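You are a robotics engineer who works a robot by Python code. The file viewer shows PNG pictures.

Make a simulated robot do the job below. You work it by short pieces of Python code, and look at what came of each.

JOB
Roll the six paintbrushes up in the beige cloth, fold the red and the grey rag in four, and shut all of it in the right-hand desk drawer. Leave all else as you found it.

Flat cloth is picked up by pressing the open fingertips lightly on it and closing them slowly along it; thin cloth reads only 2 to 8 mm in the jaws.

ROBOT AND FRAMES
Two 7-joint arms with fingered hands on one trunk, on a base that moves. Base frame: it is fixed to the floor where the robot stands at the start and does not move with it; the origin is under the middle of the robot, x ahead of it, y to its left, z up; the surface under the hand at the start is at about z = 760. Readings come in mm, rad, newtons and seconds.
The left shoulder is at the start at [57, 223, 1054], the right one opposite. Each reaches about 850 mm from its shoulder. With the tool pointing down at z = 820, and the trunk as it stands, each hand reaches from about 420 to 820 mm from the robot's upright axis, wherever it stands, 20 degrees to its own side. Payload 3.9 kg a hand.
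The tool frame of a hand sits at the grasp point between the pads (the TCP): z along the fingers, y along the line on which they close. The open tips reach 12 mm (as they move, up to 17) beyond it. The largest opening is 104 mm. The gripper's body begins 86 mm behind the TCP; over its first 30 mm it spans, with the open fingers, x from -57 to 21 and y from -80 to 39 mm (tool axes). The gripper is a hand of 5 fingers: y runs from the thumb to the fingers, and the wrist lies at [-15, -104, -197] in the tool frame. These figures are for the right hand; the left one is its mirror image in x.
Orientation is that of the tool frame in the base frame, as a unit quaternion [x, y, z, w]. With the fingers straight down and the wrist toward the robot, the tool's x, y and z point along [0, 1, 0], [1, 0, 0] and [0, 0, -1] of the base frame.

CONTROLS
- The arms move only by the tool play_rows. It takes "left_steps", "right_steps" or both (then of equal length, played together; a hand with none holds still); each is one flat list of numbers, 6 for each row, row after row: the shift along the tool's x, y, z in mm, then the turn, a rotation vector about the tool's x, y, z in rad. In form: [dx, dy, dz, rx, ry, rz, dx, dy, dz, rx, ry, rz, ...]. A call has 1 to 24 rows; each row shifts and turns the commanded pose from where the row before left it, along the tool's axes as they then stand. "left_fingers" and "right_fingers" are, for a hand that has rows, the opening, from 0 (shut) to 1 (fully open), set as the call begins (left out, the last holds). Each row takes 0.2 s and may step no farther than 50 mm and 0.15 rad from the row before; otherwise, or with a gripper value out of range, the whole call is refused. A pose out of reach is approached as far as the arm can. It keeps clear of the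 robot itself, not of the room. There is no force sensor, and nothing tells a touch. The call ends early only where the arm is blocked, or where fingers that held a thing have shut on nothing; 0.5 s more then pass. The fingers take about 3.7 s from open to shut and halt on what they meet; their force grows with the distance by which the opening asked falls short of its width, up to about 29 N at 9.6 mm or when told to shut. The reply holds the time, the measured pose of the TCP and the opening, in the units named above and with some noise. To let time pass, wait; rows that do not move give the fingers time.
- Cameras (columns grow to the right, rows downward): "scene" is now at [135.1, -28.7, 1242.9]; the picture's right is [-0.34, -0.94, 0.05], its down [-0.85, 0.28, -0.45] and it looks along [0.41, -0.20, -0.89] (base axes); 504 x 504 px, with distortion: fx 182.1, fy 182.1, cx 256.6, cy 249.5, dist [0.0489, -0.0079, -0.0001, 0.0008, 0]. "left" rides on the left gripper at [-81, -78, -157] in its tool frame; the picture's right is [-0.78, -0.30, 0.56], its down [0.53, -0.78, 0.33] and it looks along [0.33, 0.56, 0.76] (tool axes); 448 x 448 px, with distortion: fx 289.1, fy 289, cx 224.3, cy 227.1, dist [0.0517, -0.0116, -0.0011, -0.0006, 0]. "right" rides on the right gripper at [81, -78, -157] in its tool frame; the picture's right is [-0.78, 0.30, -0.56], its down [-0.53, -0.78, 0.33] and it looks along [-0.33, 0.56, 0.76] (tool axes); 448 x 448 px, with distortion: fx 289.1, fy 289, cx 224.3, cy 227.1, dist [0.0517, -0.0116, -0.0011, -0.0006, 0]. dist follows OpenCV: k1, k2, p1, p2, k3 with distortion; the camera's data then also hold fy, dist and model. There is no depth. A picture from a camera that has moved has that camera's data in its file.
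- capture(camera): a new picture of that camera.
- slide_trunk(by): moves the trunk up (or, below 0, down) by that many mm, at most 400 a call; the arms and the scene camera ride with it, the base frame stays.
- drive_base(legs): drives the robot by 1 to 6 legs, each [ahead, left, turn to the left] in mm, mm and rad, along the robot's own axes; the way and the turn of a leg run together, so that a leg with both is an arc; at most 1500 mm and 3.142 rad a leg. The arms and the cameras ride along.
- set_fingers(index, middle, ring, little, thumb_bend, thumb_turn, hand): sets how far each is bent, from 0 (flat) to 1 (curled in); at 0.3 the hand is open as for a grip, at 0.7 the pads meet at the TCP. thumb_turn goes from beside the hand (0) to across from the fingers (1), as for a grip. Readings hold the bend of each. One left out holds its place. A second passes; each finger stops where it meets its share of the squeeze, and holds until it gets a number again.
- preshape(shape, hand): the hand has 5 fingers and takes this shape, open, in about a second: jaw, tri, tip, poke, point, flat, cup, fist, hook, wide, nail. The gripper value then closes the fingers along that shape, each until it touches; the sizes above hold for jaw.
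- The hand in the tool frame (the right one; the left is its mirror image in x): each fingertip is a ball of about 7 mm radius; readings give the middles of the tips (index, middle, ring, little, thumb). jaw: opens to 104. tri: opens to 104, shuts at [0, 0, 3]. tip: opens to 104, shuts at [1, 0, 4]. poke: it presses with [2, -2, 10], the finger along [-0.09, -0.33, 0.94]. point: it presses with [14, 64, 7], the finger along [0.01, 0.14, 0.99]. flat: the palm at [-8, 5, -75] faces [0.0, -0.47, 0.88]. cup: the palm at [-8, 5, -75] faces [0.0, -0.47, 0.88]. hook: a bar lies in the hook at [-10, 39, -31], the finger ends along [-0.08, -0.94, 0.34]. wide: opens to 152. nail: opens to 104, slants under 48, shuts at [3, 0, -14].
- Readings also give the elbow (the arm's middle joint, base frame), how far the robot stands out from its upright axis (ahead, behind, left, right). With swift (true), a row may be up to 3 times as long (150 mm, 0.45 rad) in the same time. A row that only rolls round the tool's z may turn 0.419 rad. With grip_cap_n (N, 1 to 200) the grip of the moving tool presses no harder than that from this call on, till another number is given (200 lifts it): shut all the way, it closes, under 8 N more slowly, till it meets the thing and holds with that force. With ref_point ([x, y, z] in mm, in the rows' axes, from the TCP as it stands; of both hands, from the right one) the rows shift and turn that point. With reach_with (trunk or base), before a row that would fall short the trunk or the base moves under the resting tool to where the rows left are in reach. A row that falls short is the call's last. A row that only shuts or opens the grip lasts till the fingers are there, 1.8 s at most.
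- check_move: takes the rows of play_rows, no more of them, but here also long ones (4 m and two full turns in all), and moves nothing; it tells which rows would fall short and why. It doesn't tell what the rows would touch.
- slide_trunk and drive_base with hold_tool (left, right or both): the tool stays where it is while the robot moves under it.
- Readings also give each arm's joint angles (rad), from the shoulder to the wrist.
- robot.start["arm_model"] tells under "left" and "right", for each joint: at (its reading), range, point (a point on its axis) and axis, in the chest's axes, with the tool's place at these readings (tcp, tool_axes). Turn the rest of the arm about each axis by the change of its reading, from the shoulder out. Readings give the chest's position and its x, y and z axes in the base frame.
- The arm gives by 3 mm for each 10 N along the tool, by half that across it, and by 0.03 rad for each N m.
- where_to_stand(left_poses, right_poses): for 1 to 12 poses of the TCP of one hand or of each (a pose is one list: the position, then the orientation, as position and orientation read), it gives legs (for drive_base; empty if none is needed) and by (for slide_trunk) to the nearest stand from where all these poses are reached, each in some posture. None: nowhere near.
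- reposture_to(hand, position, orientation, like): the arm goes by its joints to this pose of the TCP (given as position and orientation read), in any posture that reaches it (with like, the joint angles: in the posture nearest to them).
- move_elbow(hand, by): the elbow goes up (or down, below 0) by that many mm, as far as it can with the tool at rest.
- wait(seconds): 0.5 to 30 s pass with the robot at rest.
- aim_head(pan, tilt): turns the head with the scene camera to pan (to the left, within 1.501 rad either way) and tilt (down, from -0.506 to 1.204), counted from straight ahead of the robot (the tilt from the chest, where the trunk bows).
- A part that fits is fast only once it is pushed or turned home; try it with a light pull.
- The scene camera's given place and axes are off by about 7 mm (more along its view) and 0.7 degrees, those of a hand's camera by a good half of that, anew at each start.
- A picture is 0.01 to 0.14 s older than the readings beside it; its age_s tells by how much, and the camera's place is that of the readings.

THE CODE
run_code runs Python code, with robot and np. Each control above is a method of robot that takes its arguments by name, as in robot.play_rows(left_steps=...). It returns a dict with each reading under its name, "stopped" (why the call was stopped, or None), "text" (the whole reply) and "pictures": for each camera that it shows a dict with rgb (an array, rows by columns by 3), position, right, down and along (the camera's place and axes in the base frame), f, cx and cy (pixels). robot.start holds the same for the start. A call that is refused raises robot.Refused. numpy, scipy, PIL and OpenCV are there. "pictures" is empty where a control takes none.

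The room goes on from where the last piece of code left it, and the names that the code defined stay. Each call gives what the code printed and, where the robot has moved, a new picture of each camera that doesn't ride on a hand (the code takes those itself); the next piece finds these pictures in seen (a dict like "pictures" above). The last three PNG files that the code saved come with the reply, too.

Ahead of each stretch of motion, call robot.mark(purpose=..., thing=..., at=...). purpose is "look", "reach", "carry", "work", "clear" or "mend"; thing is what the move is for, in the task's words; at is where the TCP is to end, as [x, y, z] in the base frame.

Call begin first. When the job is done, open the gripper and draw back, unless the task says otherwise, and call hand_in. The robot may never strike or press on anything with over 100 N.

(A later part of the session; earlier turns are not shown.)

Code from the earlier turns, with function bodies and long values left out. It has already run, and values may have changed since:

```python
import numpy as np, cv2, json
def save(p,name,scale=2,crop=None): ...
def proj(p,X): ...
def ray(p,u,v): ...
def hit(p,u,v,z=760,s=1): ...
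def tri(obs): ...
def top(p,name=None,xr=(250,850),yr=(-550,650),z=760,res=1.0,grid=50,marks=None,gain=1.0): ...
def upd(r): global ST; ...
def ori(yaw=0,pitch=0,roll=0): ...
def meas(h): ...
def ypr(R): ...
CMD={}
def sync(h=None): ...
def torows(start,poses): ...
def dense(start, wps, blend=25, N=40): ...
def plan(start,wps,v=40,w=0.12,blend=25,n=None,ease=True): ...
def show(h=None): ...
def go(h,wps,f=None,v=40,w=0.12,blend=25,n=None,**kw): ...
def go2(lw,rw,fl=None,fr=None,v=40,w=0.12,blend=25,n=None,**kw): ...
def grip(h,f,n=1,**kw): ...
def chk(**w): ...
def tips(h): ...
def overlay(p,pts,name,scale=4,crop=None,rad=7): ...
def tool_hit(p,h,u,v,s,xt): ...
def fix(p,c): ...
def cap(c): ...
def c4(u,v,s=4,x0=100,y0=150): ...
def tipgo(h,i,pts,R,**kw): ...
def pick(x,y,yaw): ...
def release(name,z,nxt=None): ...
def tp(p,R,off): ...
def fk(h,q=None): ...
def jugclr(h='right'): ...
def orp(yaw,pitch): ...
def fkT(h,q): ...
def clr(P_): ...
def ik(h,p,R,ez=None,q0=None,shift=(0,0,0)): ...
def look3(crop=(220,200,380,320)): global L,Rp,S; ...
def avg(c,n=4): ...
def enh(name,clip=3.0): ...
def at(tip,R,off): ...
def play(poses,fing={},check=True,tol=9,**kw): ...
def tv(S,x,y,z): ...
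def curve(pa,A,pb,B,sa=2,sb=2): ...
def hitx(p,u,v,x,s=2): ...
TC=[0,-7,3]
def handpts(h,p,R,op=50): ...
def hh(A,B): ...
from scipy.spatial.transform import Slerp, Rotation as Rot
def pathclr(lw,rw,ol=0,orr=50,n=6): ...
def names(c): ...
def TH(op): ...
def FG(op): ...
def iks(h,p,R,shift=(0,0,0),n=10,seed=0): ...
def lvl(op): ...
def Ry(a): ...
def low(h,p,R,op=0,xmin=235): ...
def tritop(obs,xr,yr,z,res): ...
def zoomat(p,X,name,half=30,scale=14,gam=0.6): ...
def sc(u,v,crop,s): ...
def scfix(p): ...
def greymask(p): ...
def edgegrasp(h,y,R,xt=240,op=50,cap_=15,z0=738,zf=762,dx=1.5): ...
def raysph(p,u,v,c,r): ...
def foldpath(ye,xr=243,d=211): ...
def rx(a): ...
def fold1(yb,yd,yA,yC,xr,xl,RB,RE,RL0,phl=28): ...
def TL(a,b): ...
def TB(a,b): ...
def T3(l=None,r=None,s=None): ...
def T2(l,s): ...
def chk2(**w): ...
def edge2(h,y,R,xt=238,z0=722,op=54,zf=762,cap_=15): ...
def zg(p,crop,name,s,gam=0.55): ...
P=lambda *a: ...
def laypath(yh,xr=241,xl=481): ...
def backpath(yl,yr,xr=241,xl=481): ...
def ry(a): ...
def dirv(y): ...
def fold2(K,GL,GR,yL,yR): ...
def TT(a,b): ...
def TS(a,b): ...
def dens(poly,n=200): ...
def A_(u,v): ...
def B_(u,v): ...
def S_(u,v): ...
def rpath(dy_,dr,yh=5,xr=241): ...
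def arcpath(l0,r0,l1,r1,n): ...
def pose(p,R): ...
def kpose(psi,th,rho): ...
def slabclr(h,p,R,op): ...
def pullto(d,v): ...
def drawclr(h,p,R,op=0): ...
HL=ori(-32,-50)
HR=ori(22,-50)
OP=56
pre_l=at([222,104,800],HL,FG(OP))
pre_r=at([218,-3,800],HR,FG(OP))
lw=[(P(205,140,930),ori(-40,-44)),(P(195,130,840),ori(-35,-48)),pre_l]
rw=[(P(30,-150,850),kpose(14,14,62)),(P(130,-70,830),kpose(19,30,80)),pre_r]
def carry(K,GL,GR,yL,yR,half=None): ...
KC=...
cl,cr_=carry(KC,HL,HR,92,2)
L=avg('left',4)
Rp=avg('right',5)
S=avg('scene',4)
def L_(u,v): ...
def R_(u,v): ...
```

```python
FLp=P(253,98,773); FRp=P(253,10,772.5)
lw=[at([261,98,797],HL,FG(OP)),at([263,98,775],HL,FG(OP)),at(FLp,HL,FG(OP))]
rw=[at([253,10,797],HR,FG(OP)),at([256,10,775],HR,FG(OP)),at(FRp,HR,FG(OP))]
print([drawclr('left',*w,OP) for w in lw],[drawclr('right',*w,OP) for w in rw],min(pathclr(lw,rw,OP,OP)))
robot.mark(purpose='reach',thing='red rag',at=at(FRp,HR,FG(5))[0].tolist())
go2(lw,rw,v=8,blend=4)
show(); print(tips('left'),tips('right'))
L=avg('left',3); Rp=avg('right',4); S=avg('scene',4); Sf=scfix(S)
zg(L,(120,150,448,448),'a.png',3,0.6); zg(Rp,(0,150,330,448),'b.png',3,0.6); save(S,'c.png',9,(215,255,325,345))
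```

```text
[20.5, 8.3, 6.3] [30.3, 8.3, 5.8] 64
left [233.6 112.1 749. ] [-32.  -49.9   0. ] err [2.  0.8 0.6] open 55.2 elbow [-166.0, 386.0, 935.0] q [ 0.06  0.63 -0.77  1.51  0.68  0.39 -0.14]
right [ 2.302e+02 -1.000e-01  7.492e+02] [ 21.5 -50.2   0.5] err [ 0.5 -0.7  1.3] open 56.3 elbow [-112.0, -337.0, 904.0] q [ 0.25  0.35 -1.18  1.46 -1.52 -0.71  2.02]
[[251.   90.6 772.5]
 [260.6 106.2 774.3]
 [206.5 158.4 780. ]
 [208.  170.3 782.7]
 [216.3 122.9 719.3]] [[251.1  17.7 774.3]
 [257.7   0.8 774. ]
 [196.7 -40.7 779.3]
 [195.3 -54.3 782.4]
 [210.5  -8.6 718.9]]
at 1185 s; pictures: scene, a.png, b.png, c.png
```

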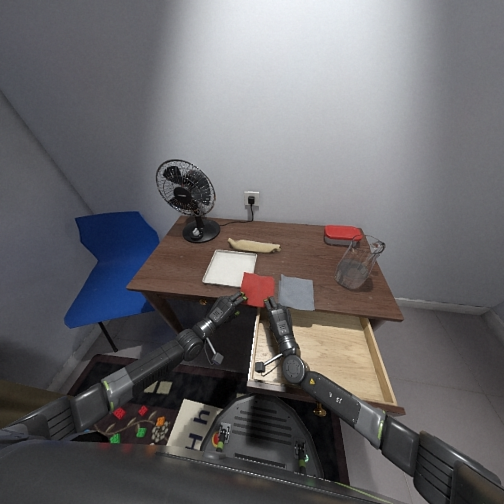

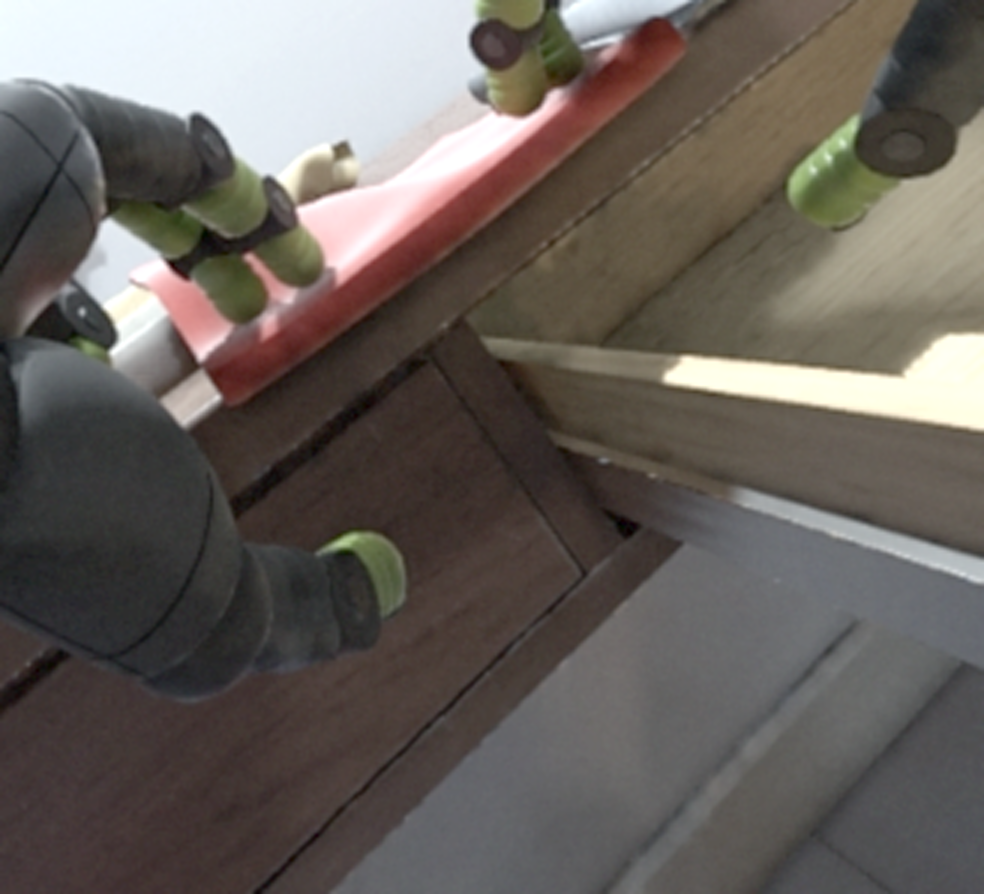

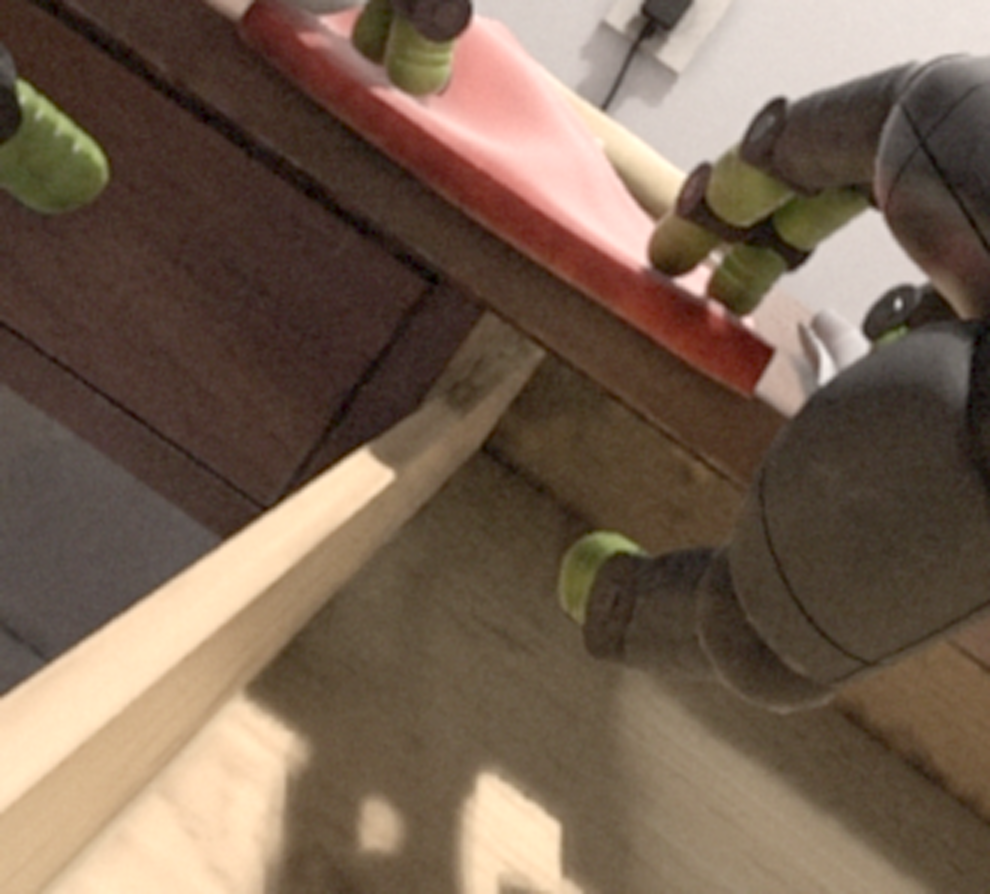

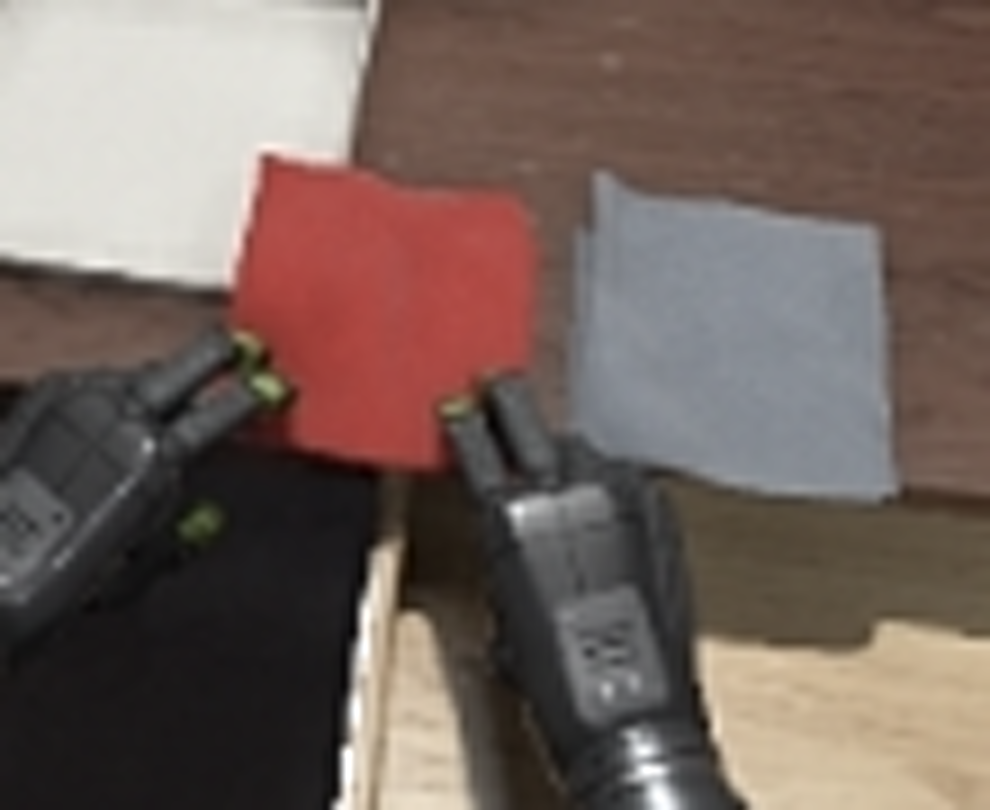

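```python
for n,ob in dict(foldL=[L_(226,402),R_(238,35)],foldR=[L_(686,45),R_(755,392)]).items():
    X,e=tri(ob); print(n,X.round(),np.round(e,1))
def closeF(FLp,FRp,HL,HR,op=OP,n=9,cap_=18):
    rows={}
    for h,Rr,F in (('left',HL,FLp),('right',HR,FRp)):
        p0=CMD[h][0]; p1=at(F,Rr,FG(4))[0]
        rows[h]=[(p0+(p1-p0)*min(1,(i+1)/n),Rr) for i in range(n+3)]
    play(rows,{'left':0,'right':0},grip_cap_n=cap_)
    show()
    for h in ('left','right'):
        T=tips(h); print(T[[0,1,4]].tolist(),np.linalg.norm(T[:2]-T[4],axis=1))
closeF(P(250,98,775),P(251,10,774),HL,HR)
L=avg('left',3); Rp=avg('right',4); S=avg('scene',4); Sf=scfix(S)
zg(L,(120,120,448,400),'a.png',3,0.6); zg(Rp,(0,120,330,400),'b.png',3,0.6); save(S,'c.png',9,(215,255,325,345))
```

```text
foldL [230. 125. 761.] [0.3 0.3]
foldR [229. -12. 763.] [1.6 1.6]
left [243.7 102.7 773. ] [-32.1 -50.    0. ] err [0.9 0.2 2.6] open 0.0 elbow [-166.0, 383.0, 933.0] q [ 0.06  0.61 -0.72  1.58  0.7   0.3  -0.18]
right [243.3   6.2 771.9] [ 21.4 -50.4   0.6] err [ 0.1 -0.6  2.5] open 0.0 elbow [-106.0, -334.0, 905.0] q [ 0.27  0.35 -1.14  1.51 -1.43 -0.68  1.92]
[[244.5, 93.3, 773.2], [254.2, 106.9, 772.6], [240.4, 104.8, 762.9]] [15.97341541 16.9982352 ]
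[[245.5, 18.3, 772.8], [252.8, 2.0, 773.7], [237.3, 5.5, 761.3]] [19.06121717 20.15589244]
at 1189 s; pictures: scene, a.png, b.png, c.png
```

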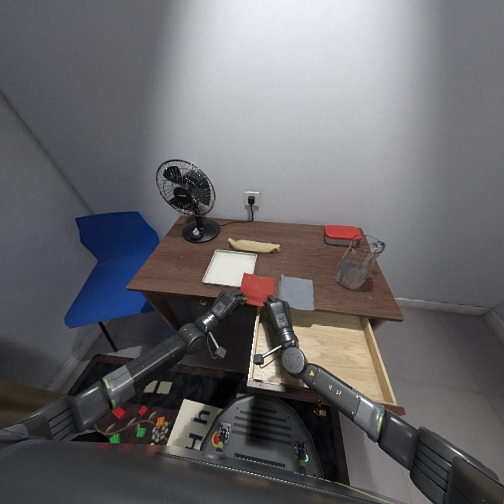

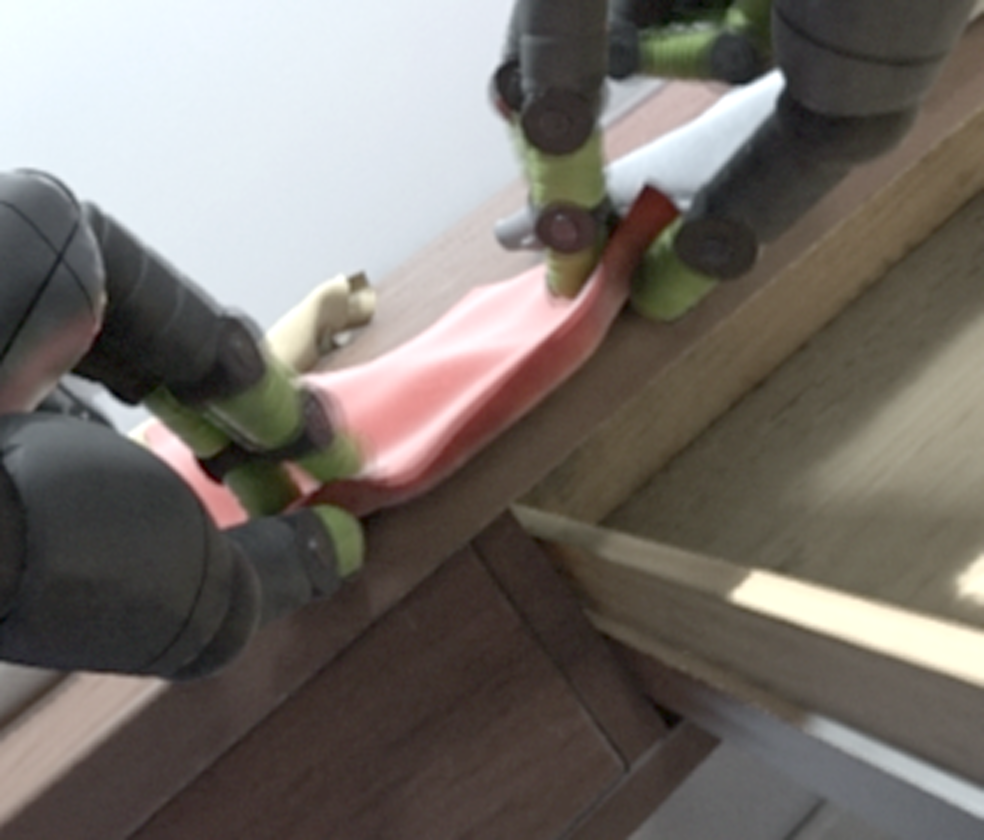

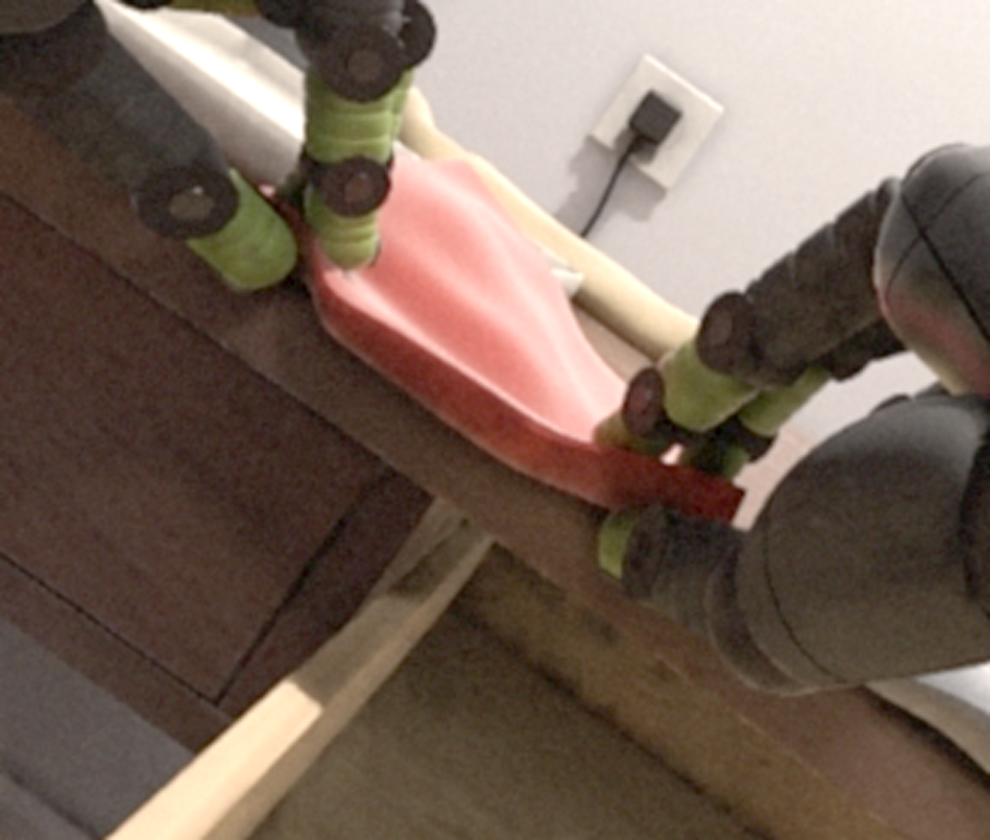

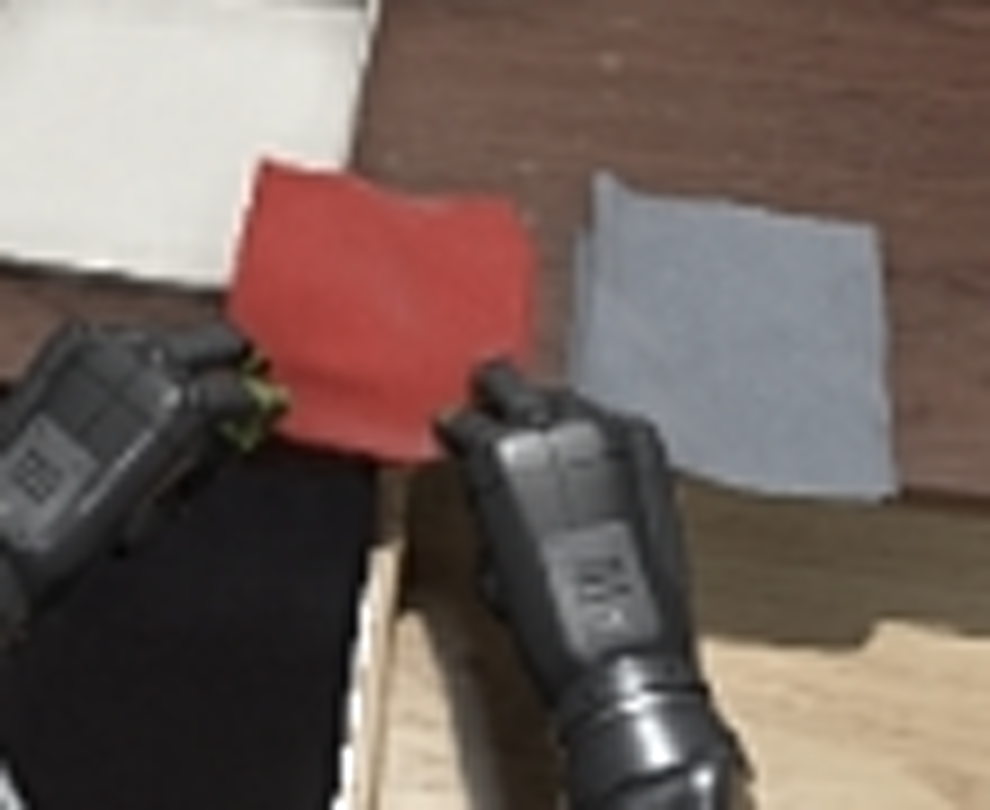

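```python
pl0,_=CMD['left']; pr0,_=CMD['right']
TL=pl0+HL.apply([0,0,3]); TR=pr0+HR.apply([0,0,3]); print(TL,TR)
def carry2(K,dl=(0,0,0)):
    A=[];B=[]
    for x,dy,z,t in K:
        Rl=Rot.from_euler('y',t*0.5,degrees=True)*ori(-32,-50+t*0.5); Rr=Rot.from_euler('y',t*0.5,degrees=True)*ori(22,-50+t*0.5)
        A.append(at(P(x,TL[1]+dy,z)+np.array(dl),Rl,[0,0,3])); B.append(at([x,TR[1]+dy,z],Rr,[0,0,3]))
    return A,B
A,B=carry2([(236,0,800,5),(218,0,850,14),(205,-6,888,20)])
print(chk2(left=A,right=B))
robot.mark(purpose='carry',thing='red rag',at=[135,-120,680])
go2(A,B,v=12,w=0.08,blend=12)
for h in ('left','right'):
    T=tips(h); print(np.linalg.norm(T[:2]-T[4],axis=1))
L=avg('left',3); Rp=avg('right',4); S=avg('scene',4); Sf=scfix(S)
zg(L,(0,0,448,448),'a.png',2,0.7); zg(Rp,(0,0,448,448),'b.png',2,0.7); save(S,'c.png',9,(215,255,325,345))
```

```text
[244.76914546 101.26860069 768.42699382] [245.28102734   7.68938506 767.42699382]
every row is in reach
[15.92293943 16.61234481]
[18.7821724  20.77642895]
at 1194 s; pictures: scene, a.png, b.png, c.png
```

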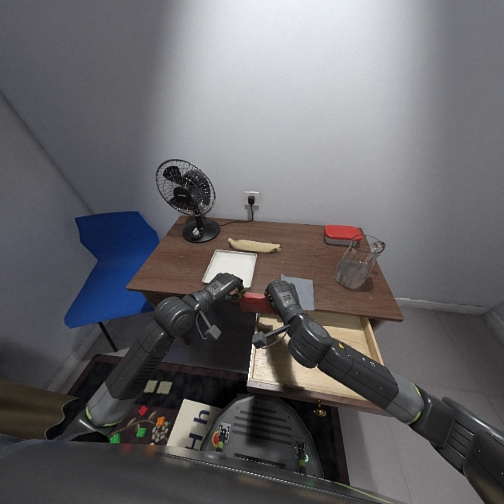

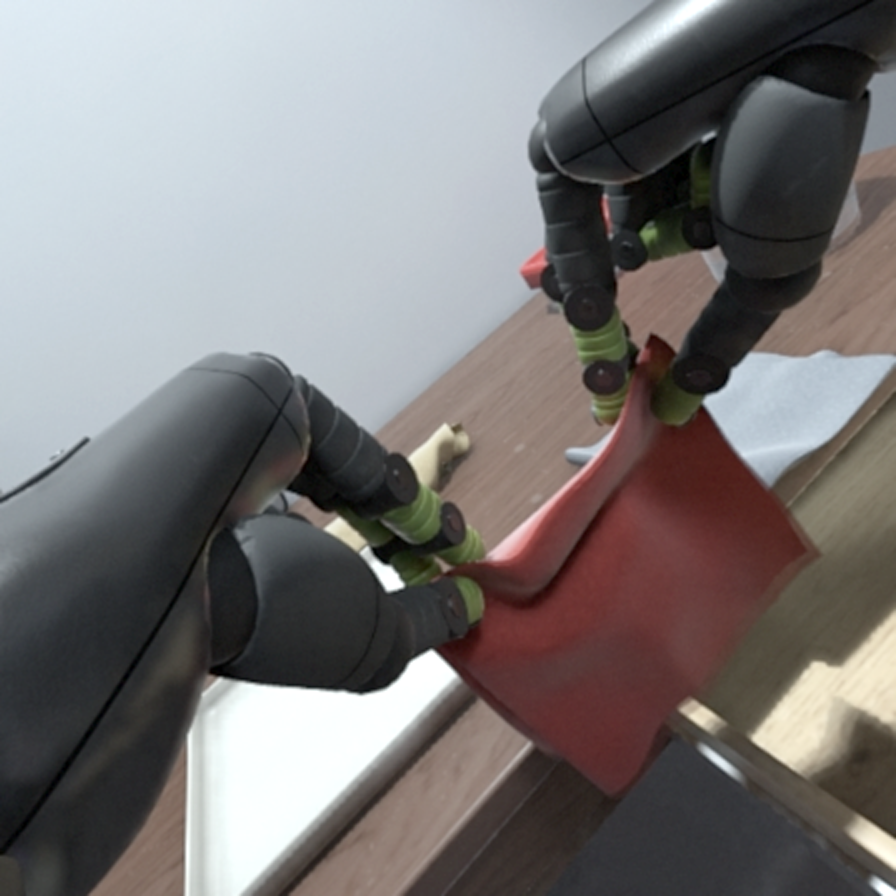

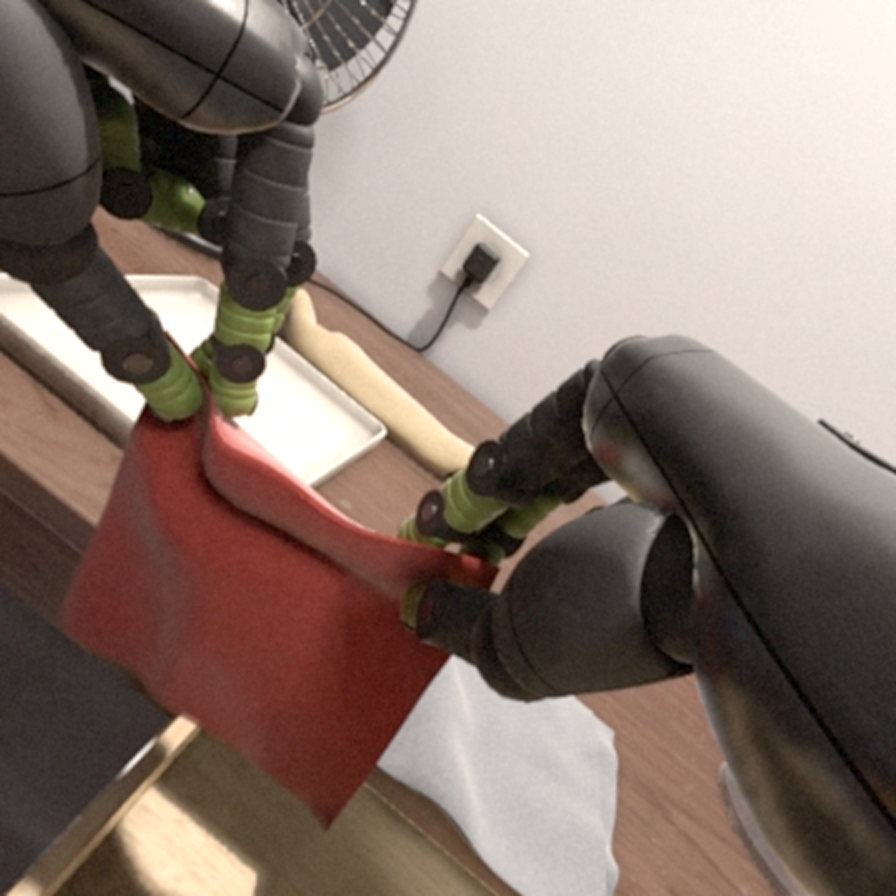

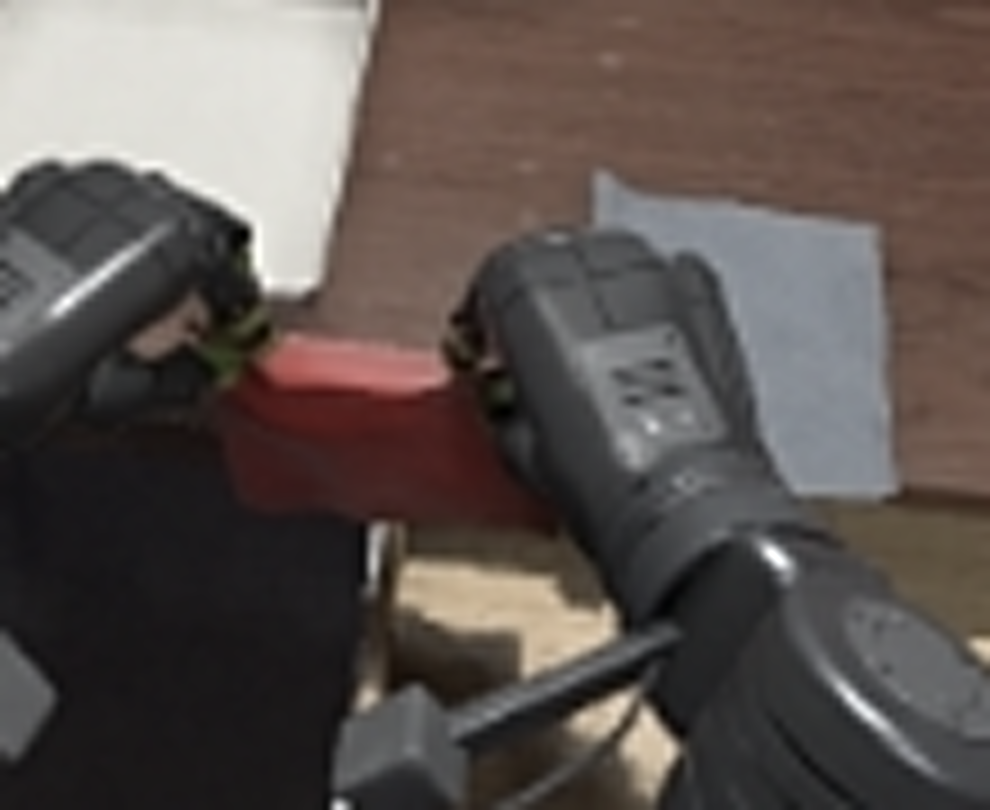

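```python
for n,ob in dict(R=[(L,820,552,2),(Rp,328,827,2)],Lf=[(L,615,797,2),(Rp,62,622,2)]).items():
    X,e=tri(ob); print(n,X.round(),np.round(e,1))
KD=[(208,-70,875,20),(216,-128,840,18),(228,-134,800,15),(228,-134,786,14),(205,-134,772,16),(180,-134,748,22),(153,-134,714,32),(133,-134,682,40)]
A,B=carry2(KD)
print(chk2(left=A,right=B),min(pathclr(A,B,0,0)))
print([drawclr('left',*w) for w in A],[drawclr('right',*w) for w in B])
print(drawclr('left',*A[-1],26),drawclr('right',*B[-1],26))
q=None
for w in A: q,e,P_=ik('left',*w,q0=q); print(q.round(2),round(e,1),P_[3].round(),P_[5].round())
```

```text
R [196. -29. 777.] [0.3 0.3]
Lf [199. 102. 767.] [1.1 1.1]
every row is in reach 31
[111.2, 75.7, 35.2, 21.5, 21.9, 38.3, 15.7, 11.3] [112.6, 77.1, 36.1, 22.6, 25.6, 43.6, 44.7, 12.8]
10.6 11.1
[-0.08  0.22 -0.34  2.17  0.38 -0.8  -0.09] 0.0 [-202.  273.  885.] [ 56. 155. 989.]
[-0.09  0.08 -0.43  2.    0.24 -0.65 -0.13] 0.0 [-206.  224.  879.] [ 61.  97. 948.]
[-0.07  0.1  -0.46  1.83  0.27 -0.44 -0.16] 0.0 [-202.  231.  879.] [ 67.  93. 899.]
[-0.07  0.11 -0.48  1.78  0.28 -0.36 -0.17] 0.0 [-202.  235.  880.] [ 66.  93. 882.]
[-0.13  0.11 -0.48  1.8   0.26 -0.36 -0.17] 0.0 [-221.  234.  881.] [ 46.  92. 874.]
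[-0.18  0.1  -0.47  1.81  0.24 -0.44 -0.16] 0.0 [-236.  230.  882.] [ 32.  90. 868.]
[-0.19  0.07 -0.46  1.79  0.22 -0.58 -0.13] 0.0 [-241.  222.  883.] [ 28.  85. 862.]
[-0.19  0.06 -0.46  1.74  0.23 -0.67 -0.11] 0.0 [-238.  218.  882.] [ 30.  81. 848.]
at 1194 s; pictures: scene
```

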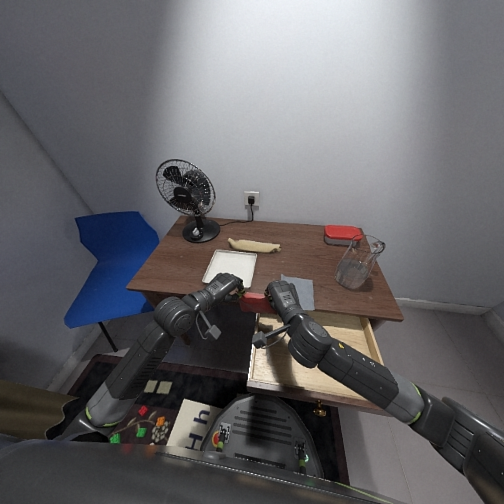

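```python
KD1=[(205,-100,885,18),(208,-230,865,10),(220,-300,828,1),(233,-305,796,-4)]
KD2=[(233,-305,782,-4),(222,-305,768,-2),(208,-305,745,3),(180,-305,718,13),(148,-305,695,26),(122,-305,681,38)]
A,B=carry2(KD1); A2,B2=carry2(KD2)
print(chk2(left=A+A2,right=B+B2),min(pathclr(A+A2,B+B2,0,0)))
print([drawclr('left',*w) for w in A+A2],[drawclr('right',*w) for w in B+B2])
q=None
for w in B+B2: q,e,P_=ik('right',*w,q0=q); print(q.round(2),round(e,1),P_[3].round(),P_[5].round(),clr(P_))
q=None
for w in A+A2: q,e,P_=ik('left',*w,q0=q); print(q.round(2),round(e,1),P_[3].round(),P_[5].round())
```

```text
every row is in reach 33
[122.0, 103.6, 64.3, 29.6, 19.2, 9.7, 16.1, 33.4, 25.0, 10.9] [123.4, 103.9, 64.5, 29.8, 19.5, 12.2, 20.1, 33.6, 25.1, 12.2]
[ 0.36  0.79 -1.03  2.25 -0.33 -0.88  1.17] 0.0 [ -98. -459.  981.] [  31. -185.  996.] 268
[-0.19  0.95 -0.44  2.13 -0.65 -0.32  1.43] 0.0 [-212. -501. 1011.] [  20. -317.  949.] 243
[-0.36  0.59 -0.    1.83 -0.62  0.25  1.15] 0.0 [-271. -422.  949.] [  22. -389.  880.] 242
[-0.28  0.43  0.05  1.62 -0.6   0.48  0.99] 0.0 [-258. -378.  919.] [  31. -394.  830.] 234
[-0.27  0.41  0.06  1.57 -0.6   0.52  0.96] 0.0 [-254. -370.  914.] [  31. -394.  816.] 234
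[-0.29  0.41  0.05  1.56 -0.61  0.51  0.96] 0.0 [-261. -371.  916.] [  22. -394.  809.] 243
[-0.32  0.45  0.01  1.57 -0.62  0.45  1.  ] 0.0 [-267. -381.  922.] [  12. -393.  805.] 253
[-0.37  0.58 -0.1   1.63 -0.62  0.28  1.11] 0.0 [-274. -416.  945.] [  -3. -391.  813.] 269
[-0.35  0.83 -0.35  1.72 -0.52  0.02  1.24] 0.0 [-252. -476.  990.] [  -9. -388.  831.] 279
[-0.15  1.05 -0.7   1.78 -0.28 -0.16  1.26] 0.0 [-203. -516. 1034.] [  -3. -383.  849.] 280
[-0.09  0.13 -0.39  2.17  0.28 -0.8  -0.09] 0.0 [-206.  243.  881.] [ 50. 125. 993.]
[-0.15 -0.19 -0.55  1.88 -0.03 -0.49 -0.18] 0.0 [-225.  134.  889.] [ 40.  -2. 948.]
[-0.12 -0.32 -0.55  1.51 -0.1  -0.07 -0.24] 0.0 [-214.   93.  900.] [ 42. -69. 880.]
[-0.04 -0.31 -0.54  1.3  -0.09  0.17 -0.23] 0.0 [-190.   97.  897.] [ 51. -73. 831.]
[-0.03 -0.31 -0.53  1.24 -0.09  0.22 -0.22] 0.0 [-186.   98.  897.] [ 51. -73. 817.]
[-0.05 -0.31 -0.53  1.23 -0.09  0.22 -0.23] 0.0 [-193.   97.  897.] [ 41. -74. 810.]
[-0.08 -0.32 -0.51  1.23 -0.09  0.16 -0.24] 0.0 [-202.   93.  899.] [ 32. -75. 804.]
[-0.15 -0.36 -0.49  1.28 -0.1  -0.01 -0.25] 0.0 [-222.   84.  904.] [ 16. -78. 811.]
[-0.2  -0.39 -0.48  1.35 -0.21 -0.26 -0.14] 0.0 [-236.   74.  911.] [  9. -83. 827.]
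[-0.19 -0.39 -0.51  1.39 -0.26 -0.5  -0.03] 0.0 [-234.   73.  911.] [ 13. -89. 843.]
at 1194 s; pictures: scene
```

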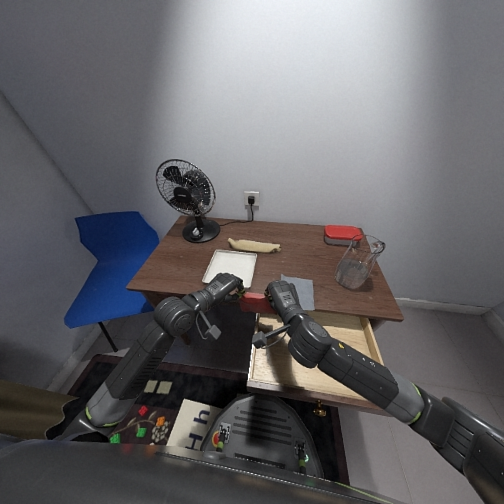

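```python
robot.mark(purpose='carry',thing='red rag',at=B2[-1][0].tolist())
go2(A,B,v=22,w=0.08,blend=20)
show()
for h in ('left','right'):
    T=tips(h); print(np.linalg.norm(T[:2]-T[4],axis=1))
L=avg('left',3); Rp=avg('right',4); S=avg('scene',4); Sf=scfix(S)
zg(L,(0,0,448,448),'a.png',2,0.7); zg(Rp,(0,0,448,448),'b.png',2,0.7); save(S,'c.png',7,(260,270,400,400))
```

```text
left [ 232.5 -202.7  798.4] [-33.8 -53.6   2.4] err [ 1.6 -0.2  0.6] open 0.0 elbow [-50.0, 200.0, 911.0] q [ 0.46  0.04 -1.37  1.27 -1.4  -0.72  1.9 ]
right [ 229.6 -299.7  796.3] [ 22.1 -53.6  -0.5] err [-1.1 -1.5 -1.5] open 0.0 elbow [-188.0, -501.0, 1007.0] q [-0.04  0.96 -0.72  1.6  -2.13 -0.62  2.94]
[16.0003125  16.67183253]
[18.76406139 20.79158484]
at 1201 s; pictures: scene, a.png, b.png, c.png
```

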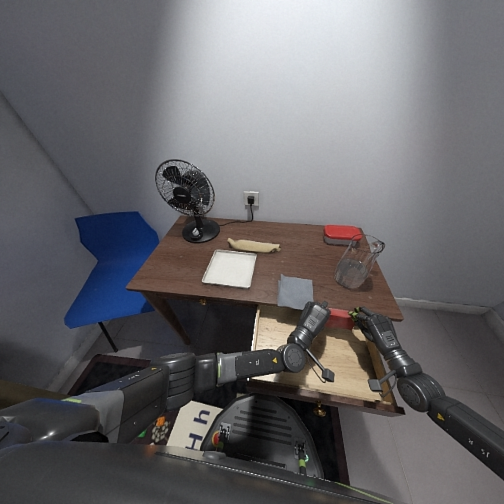

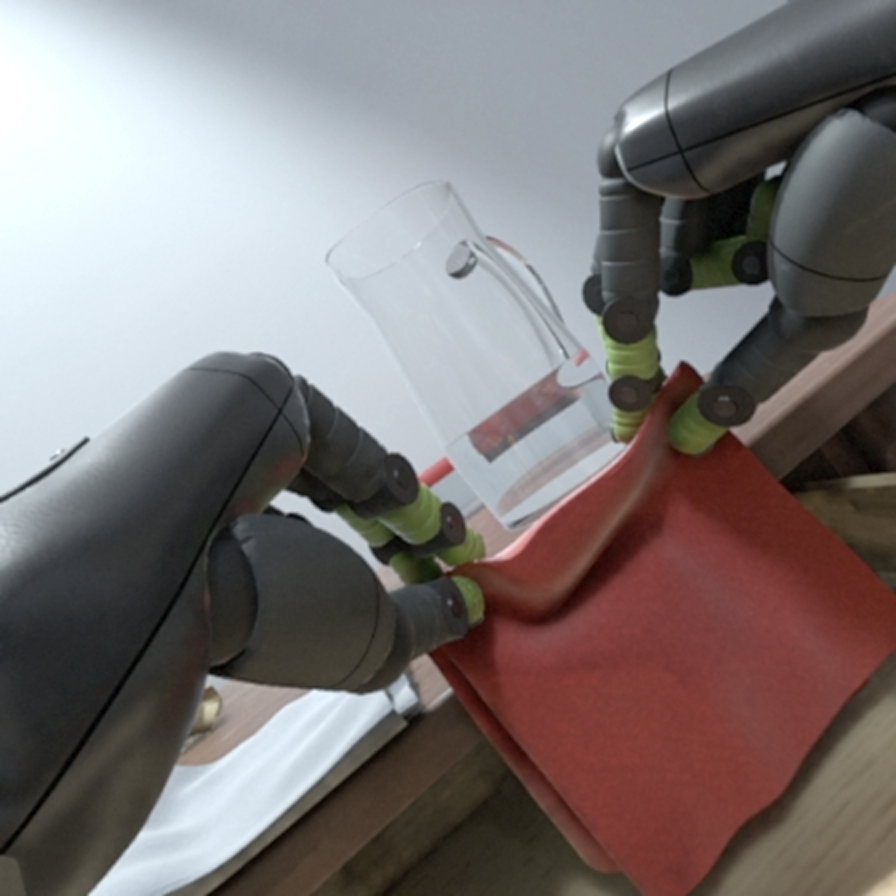

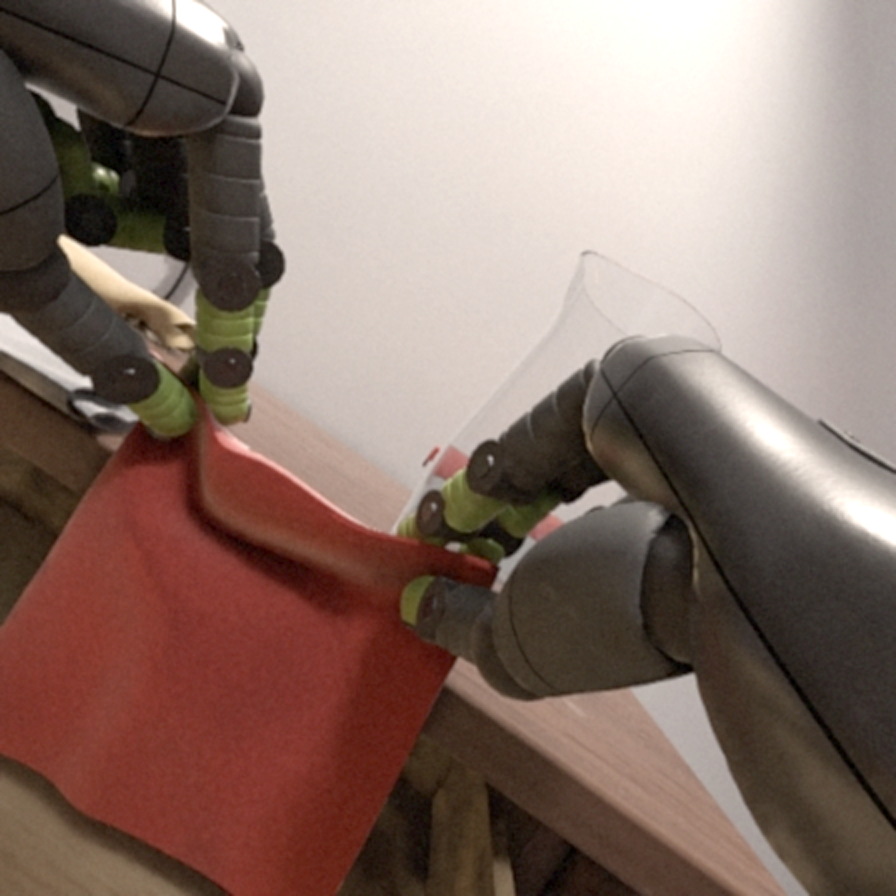

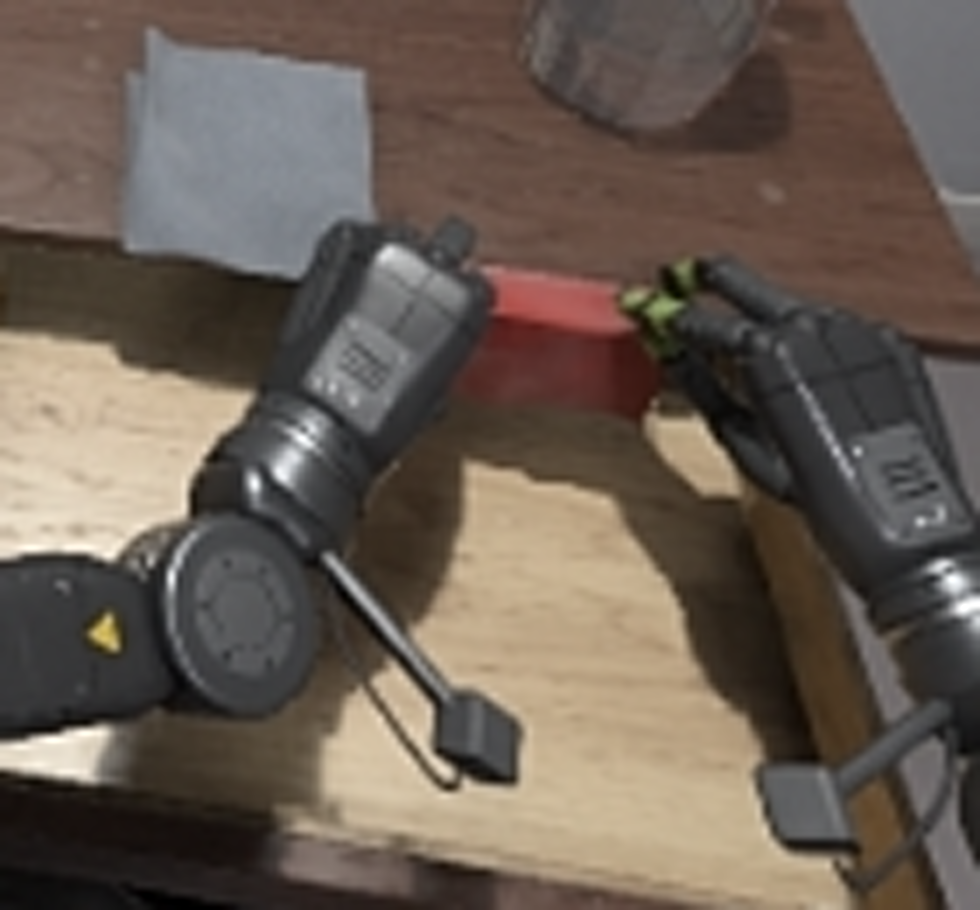

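```python
X,e=tri([(L,785,790,2),(Rp,75,808,2)]); print(X.round(),e)
X,e=tri([(L,738,828,2),(Rp,45,778,2)]); print(X.round(),e)
X,e=tri([(L,845,702,2),(Rp,170,855,2)]); print(X.round(),e)
for z in (665,675,685): print(hit(Sf,*sc(560,408,(260,270),7),z).round(),hit(Sf,*sc(635,416,(260,270),7),z).round())
KD2=[(232,-305,787,-4),(220,-305,775,-2),(205,-305,752,3),(178,-305,722,13),(148,-305,697,26),(124,-305,682,38)]
A2,B2=carry2(KD2)
print(chk2(left=A2,right=B2))
pp=plan(CMD['right'],B2,10,0.08,10); pl=plan(CMD['left'],A2,10,0.08,10,len(pp))
print(robot.check_move(left_steps=torows(CMD['left'],pl),right_steps=torows(CMD['right'],pp))['text'][:300])
```

```text
[ 216. -248.  683.] [1.6515739623133194, 1.6515739623132213]
[ 228. -232.  674.] [1.944020990371721, 1.94402099037181]
[ 211. -279.  692.] [1.7891710323681893, 1.7891710323681633]
[ 236. -297.  665.] [ 238. -338.  665.]
[ 231. -293.  675.] [ 234. -333.  675.]
[ 226. -289.  685.] [ 229. -329.  685.]
every row is in reach
every row is in reach
left fingertips at the last pose, as now bent (base frame): [[125.0, -212.0, 682.0], [133.0, -197.0, 679.0], [125.0, -162.0, 742.0], [130.0, -150.0, 744.0], [117.0, -200.0, 679.0]]
right fingertips at the last pose, as now bent (base frame): [[124.0, -285.0, 682.0], [132.0, -30
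at 1201 s; pictures: scene
```

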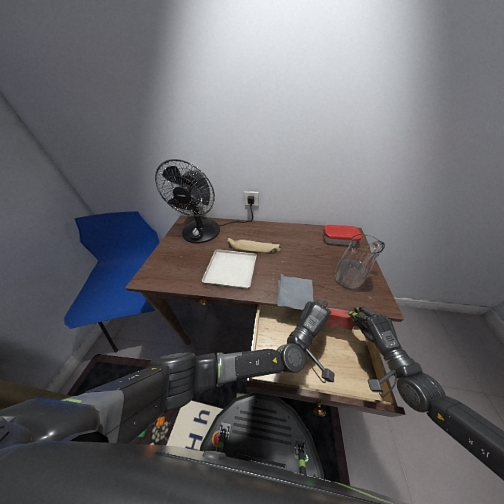

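```python
KD2=[(231,-305,785,-4),(216,-305,774,-2),(198,-305,755,3)]
A2,B2=carry2(KD2)
go2(A2,B2,v=9,w=0.08,blend=8)
L=avg('left',3); Rp=avg('right',4); S=avg('scene',4); Sf=scfix(S)
zg(L,(0,0,448,448),'a.png',2,0.7); zg(Rp,(0,0,448,448),'b.png',2,0.7); save(S,'c.png',7,(260,270,400,400))
```

```text
at 1203 s; pictures: scene, a.png, b.png, c.png
```

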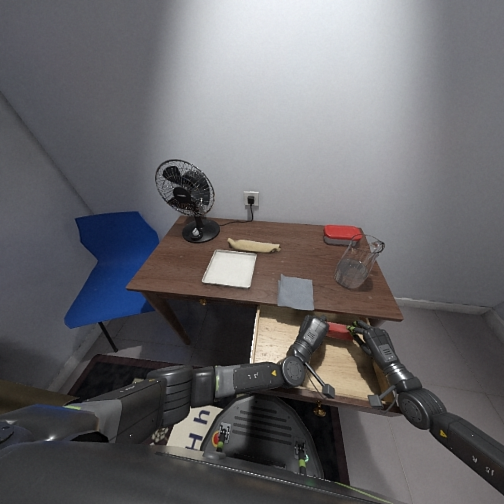

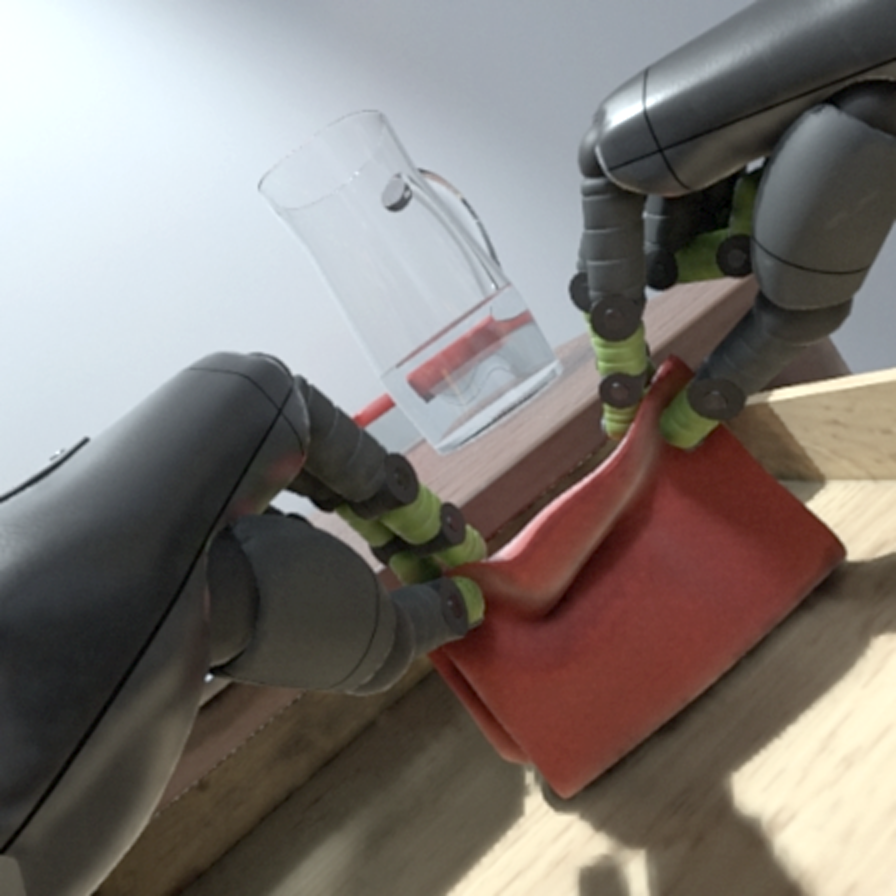

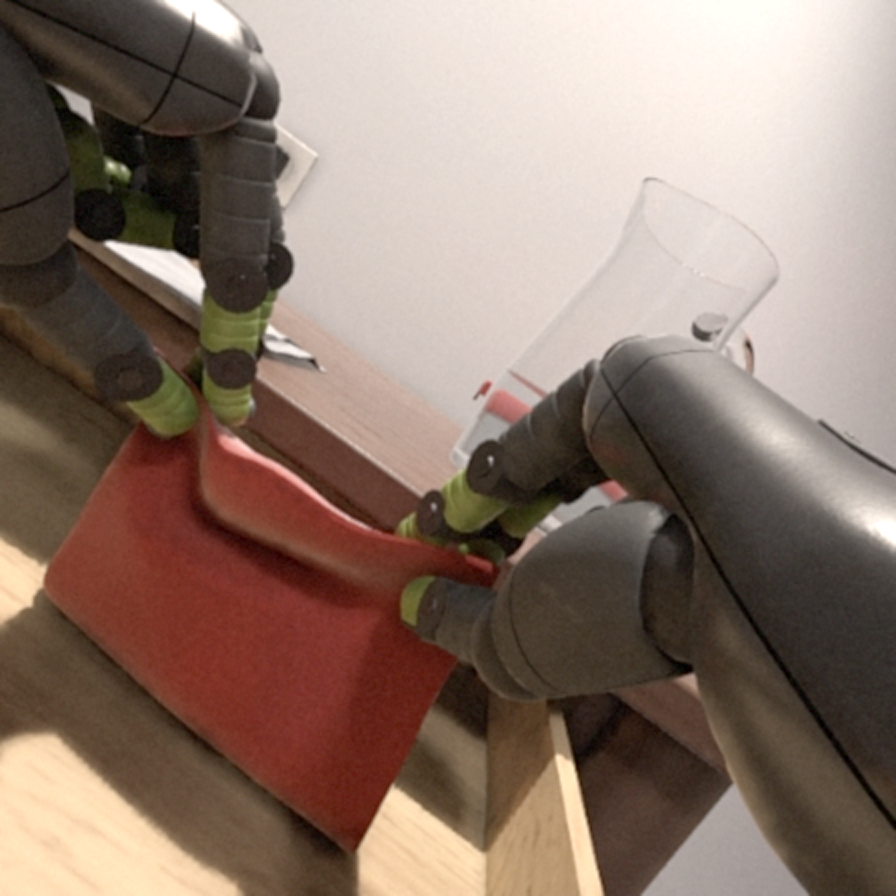

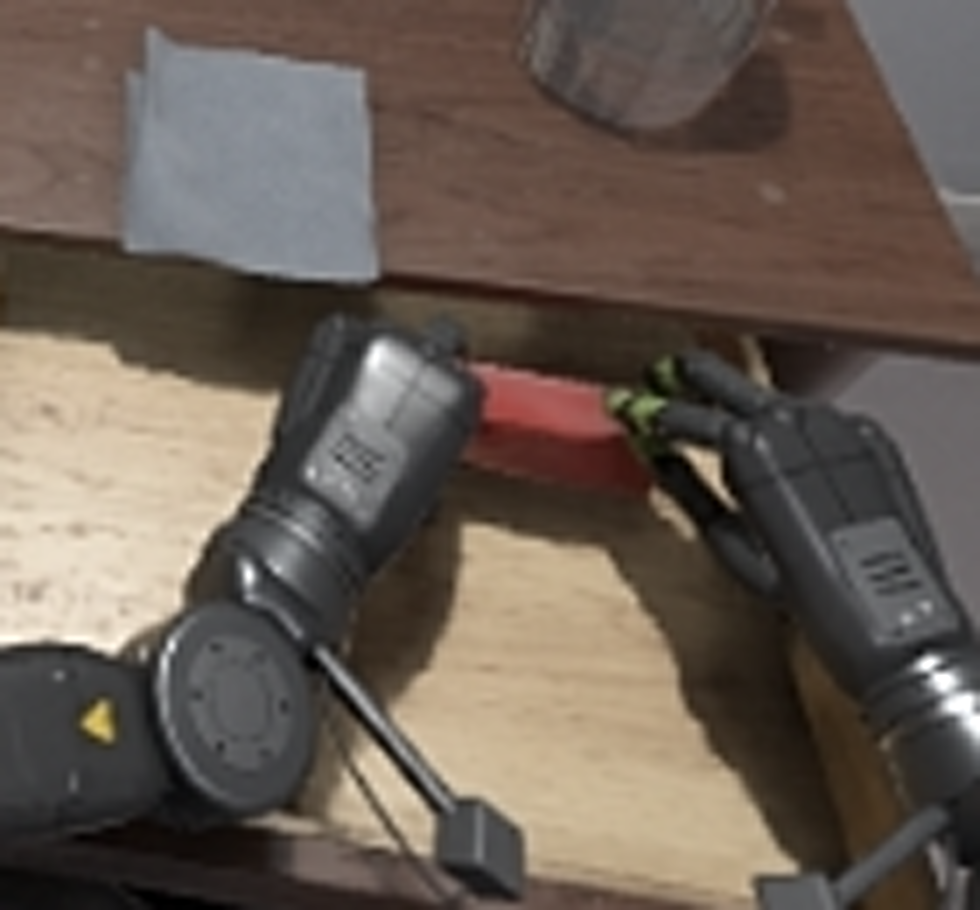

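```python
for a,b in [((845,558),(352,851)),((567,798),(45,590))]:
    X,e=tri([(L,*a,2),(Rp,*b,2)]); print(X.round(),np.round(e,1))
KD3=[(174,-305,728,12),(146,-305,701,24),(122,-305,683,35)]
A2,B2=carry2(KD3)
print(chk2(left=A2,right=B2),[drawclr('left',*w) for w in A2],[drawclr('right',*w) for w in B2])
go2(A2,B2,v=10,w=0.08,blend=8)
show()
L=avg('left',3); Rp=avg('right',4); S=avg('scene',4); Sf=scfix(S)
zg(L,(0,0,448,448),'a.png',2,0.8); zg(Rp,(0,0,448,448),'b.png',2,0.8); save(S,'c.png',7,(260,270,400,400))
```

```text
[ 195. -327.  663.] [0.5 0.5]
[ 197. -191.  670.] [0.7 0.7]
every row is in reach [43.5, 30.8, 13.6] [39.1, 29.7, 14.1]
left [ 122.7 -202.8  685.5] [-27.9 -17.5  -9.5] err [ 1.2  0.1 -0.3] open 0.0 elbow [-77.1, 197.0, 900.0] q [ 0.36  0.04 -1.38  1.36 -0.48 -0.74  1.29]
right [ 120.2 -297.2  685.1] [ 18.8 -16.2   7.4] err [-1.1  0.7 -0.8] open 0.0 elbow [-285.0, -436.0, 960.0] q [-0.41  0.65 -0.13  1.75 -2.02  0.34  2.61]
at 1206 s; pictures: scene, a.png, b.png, c.png
```

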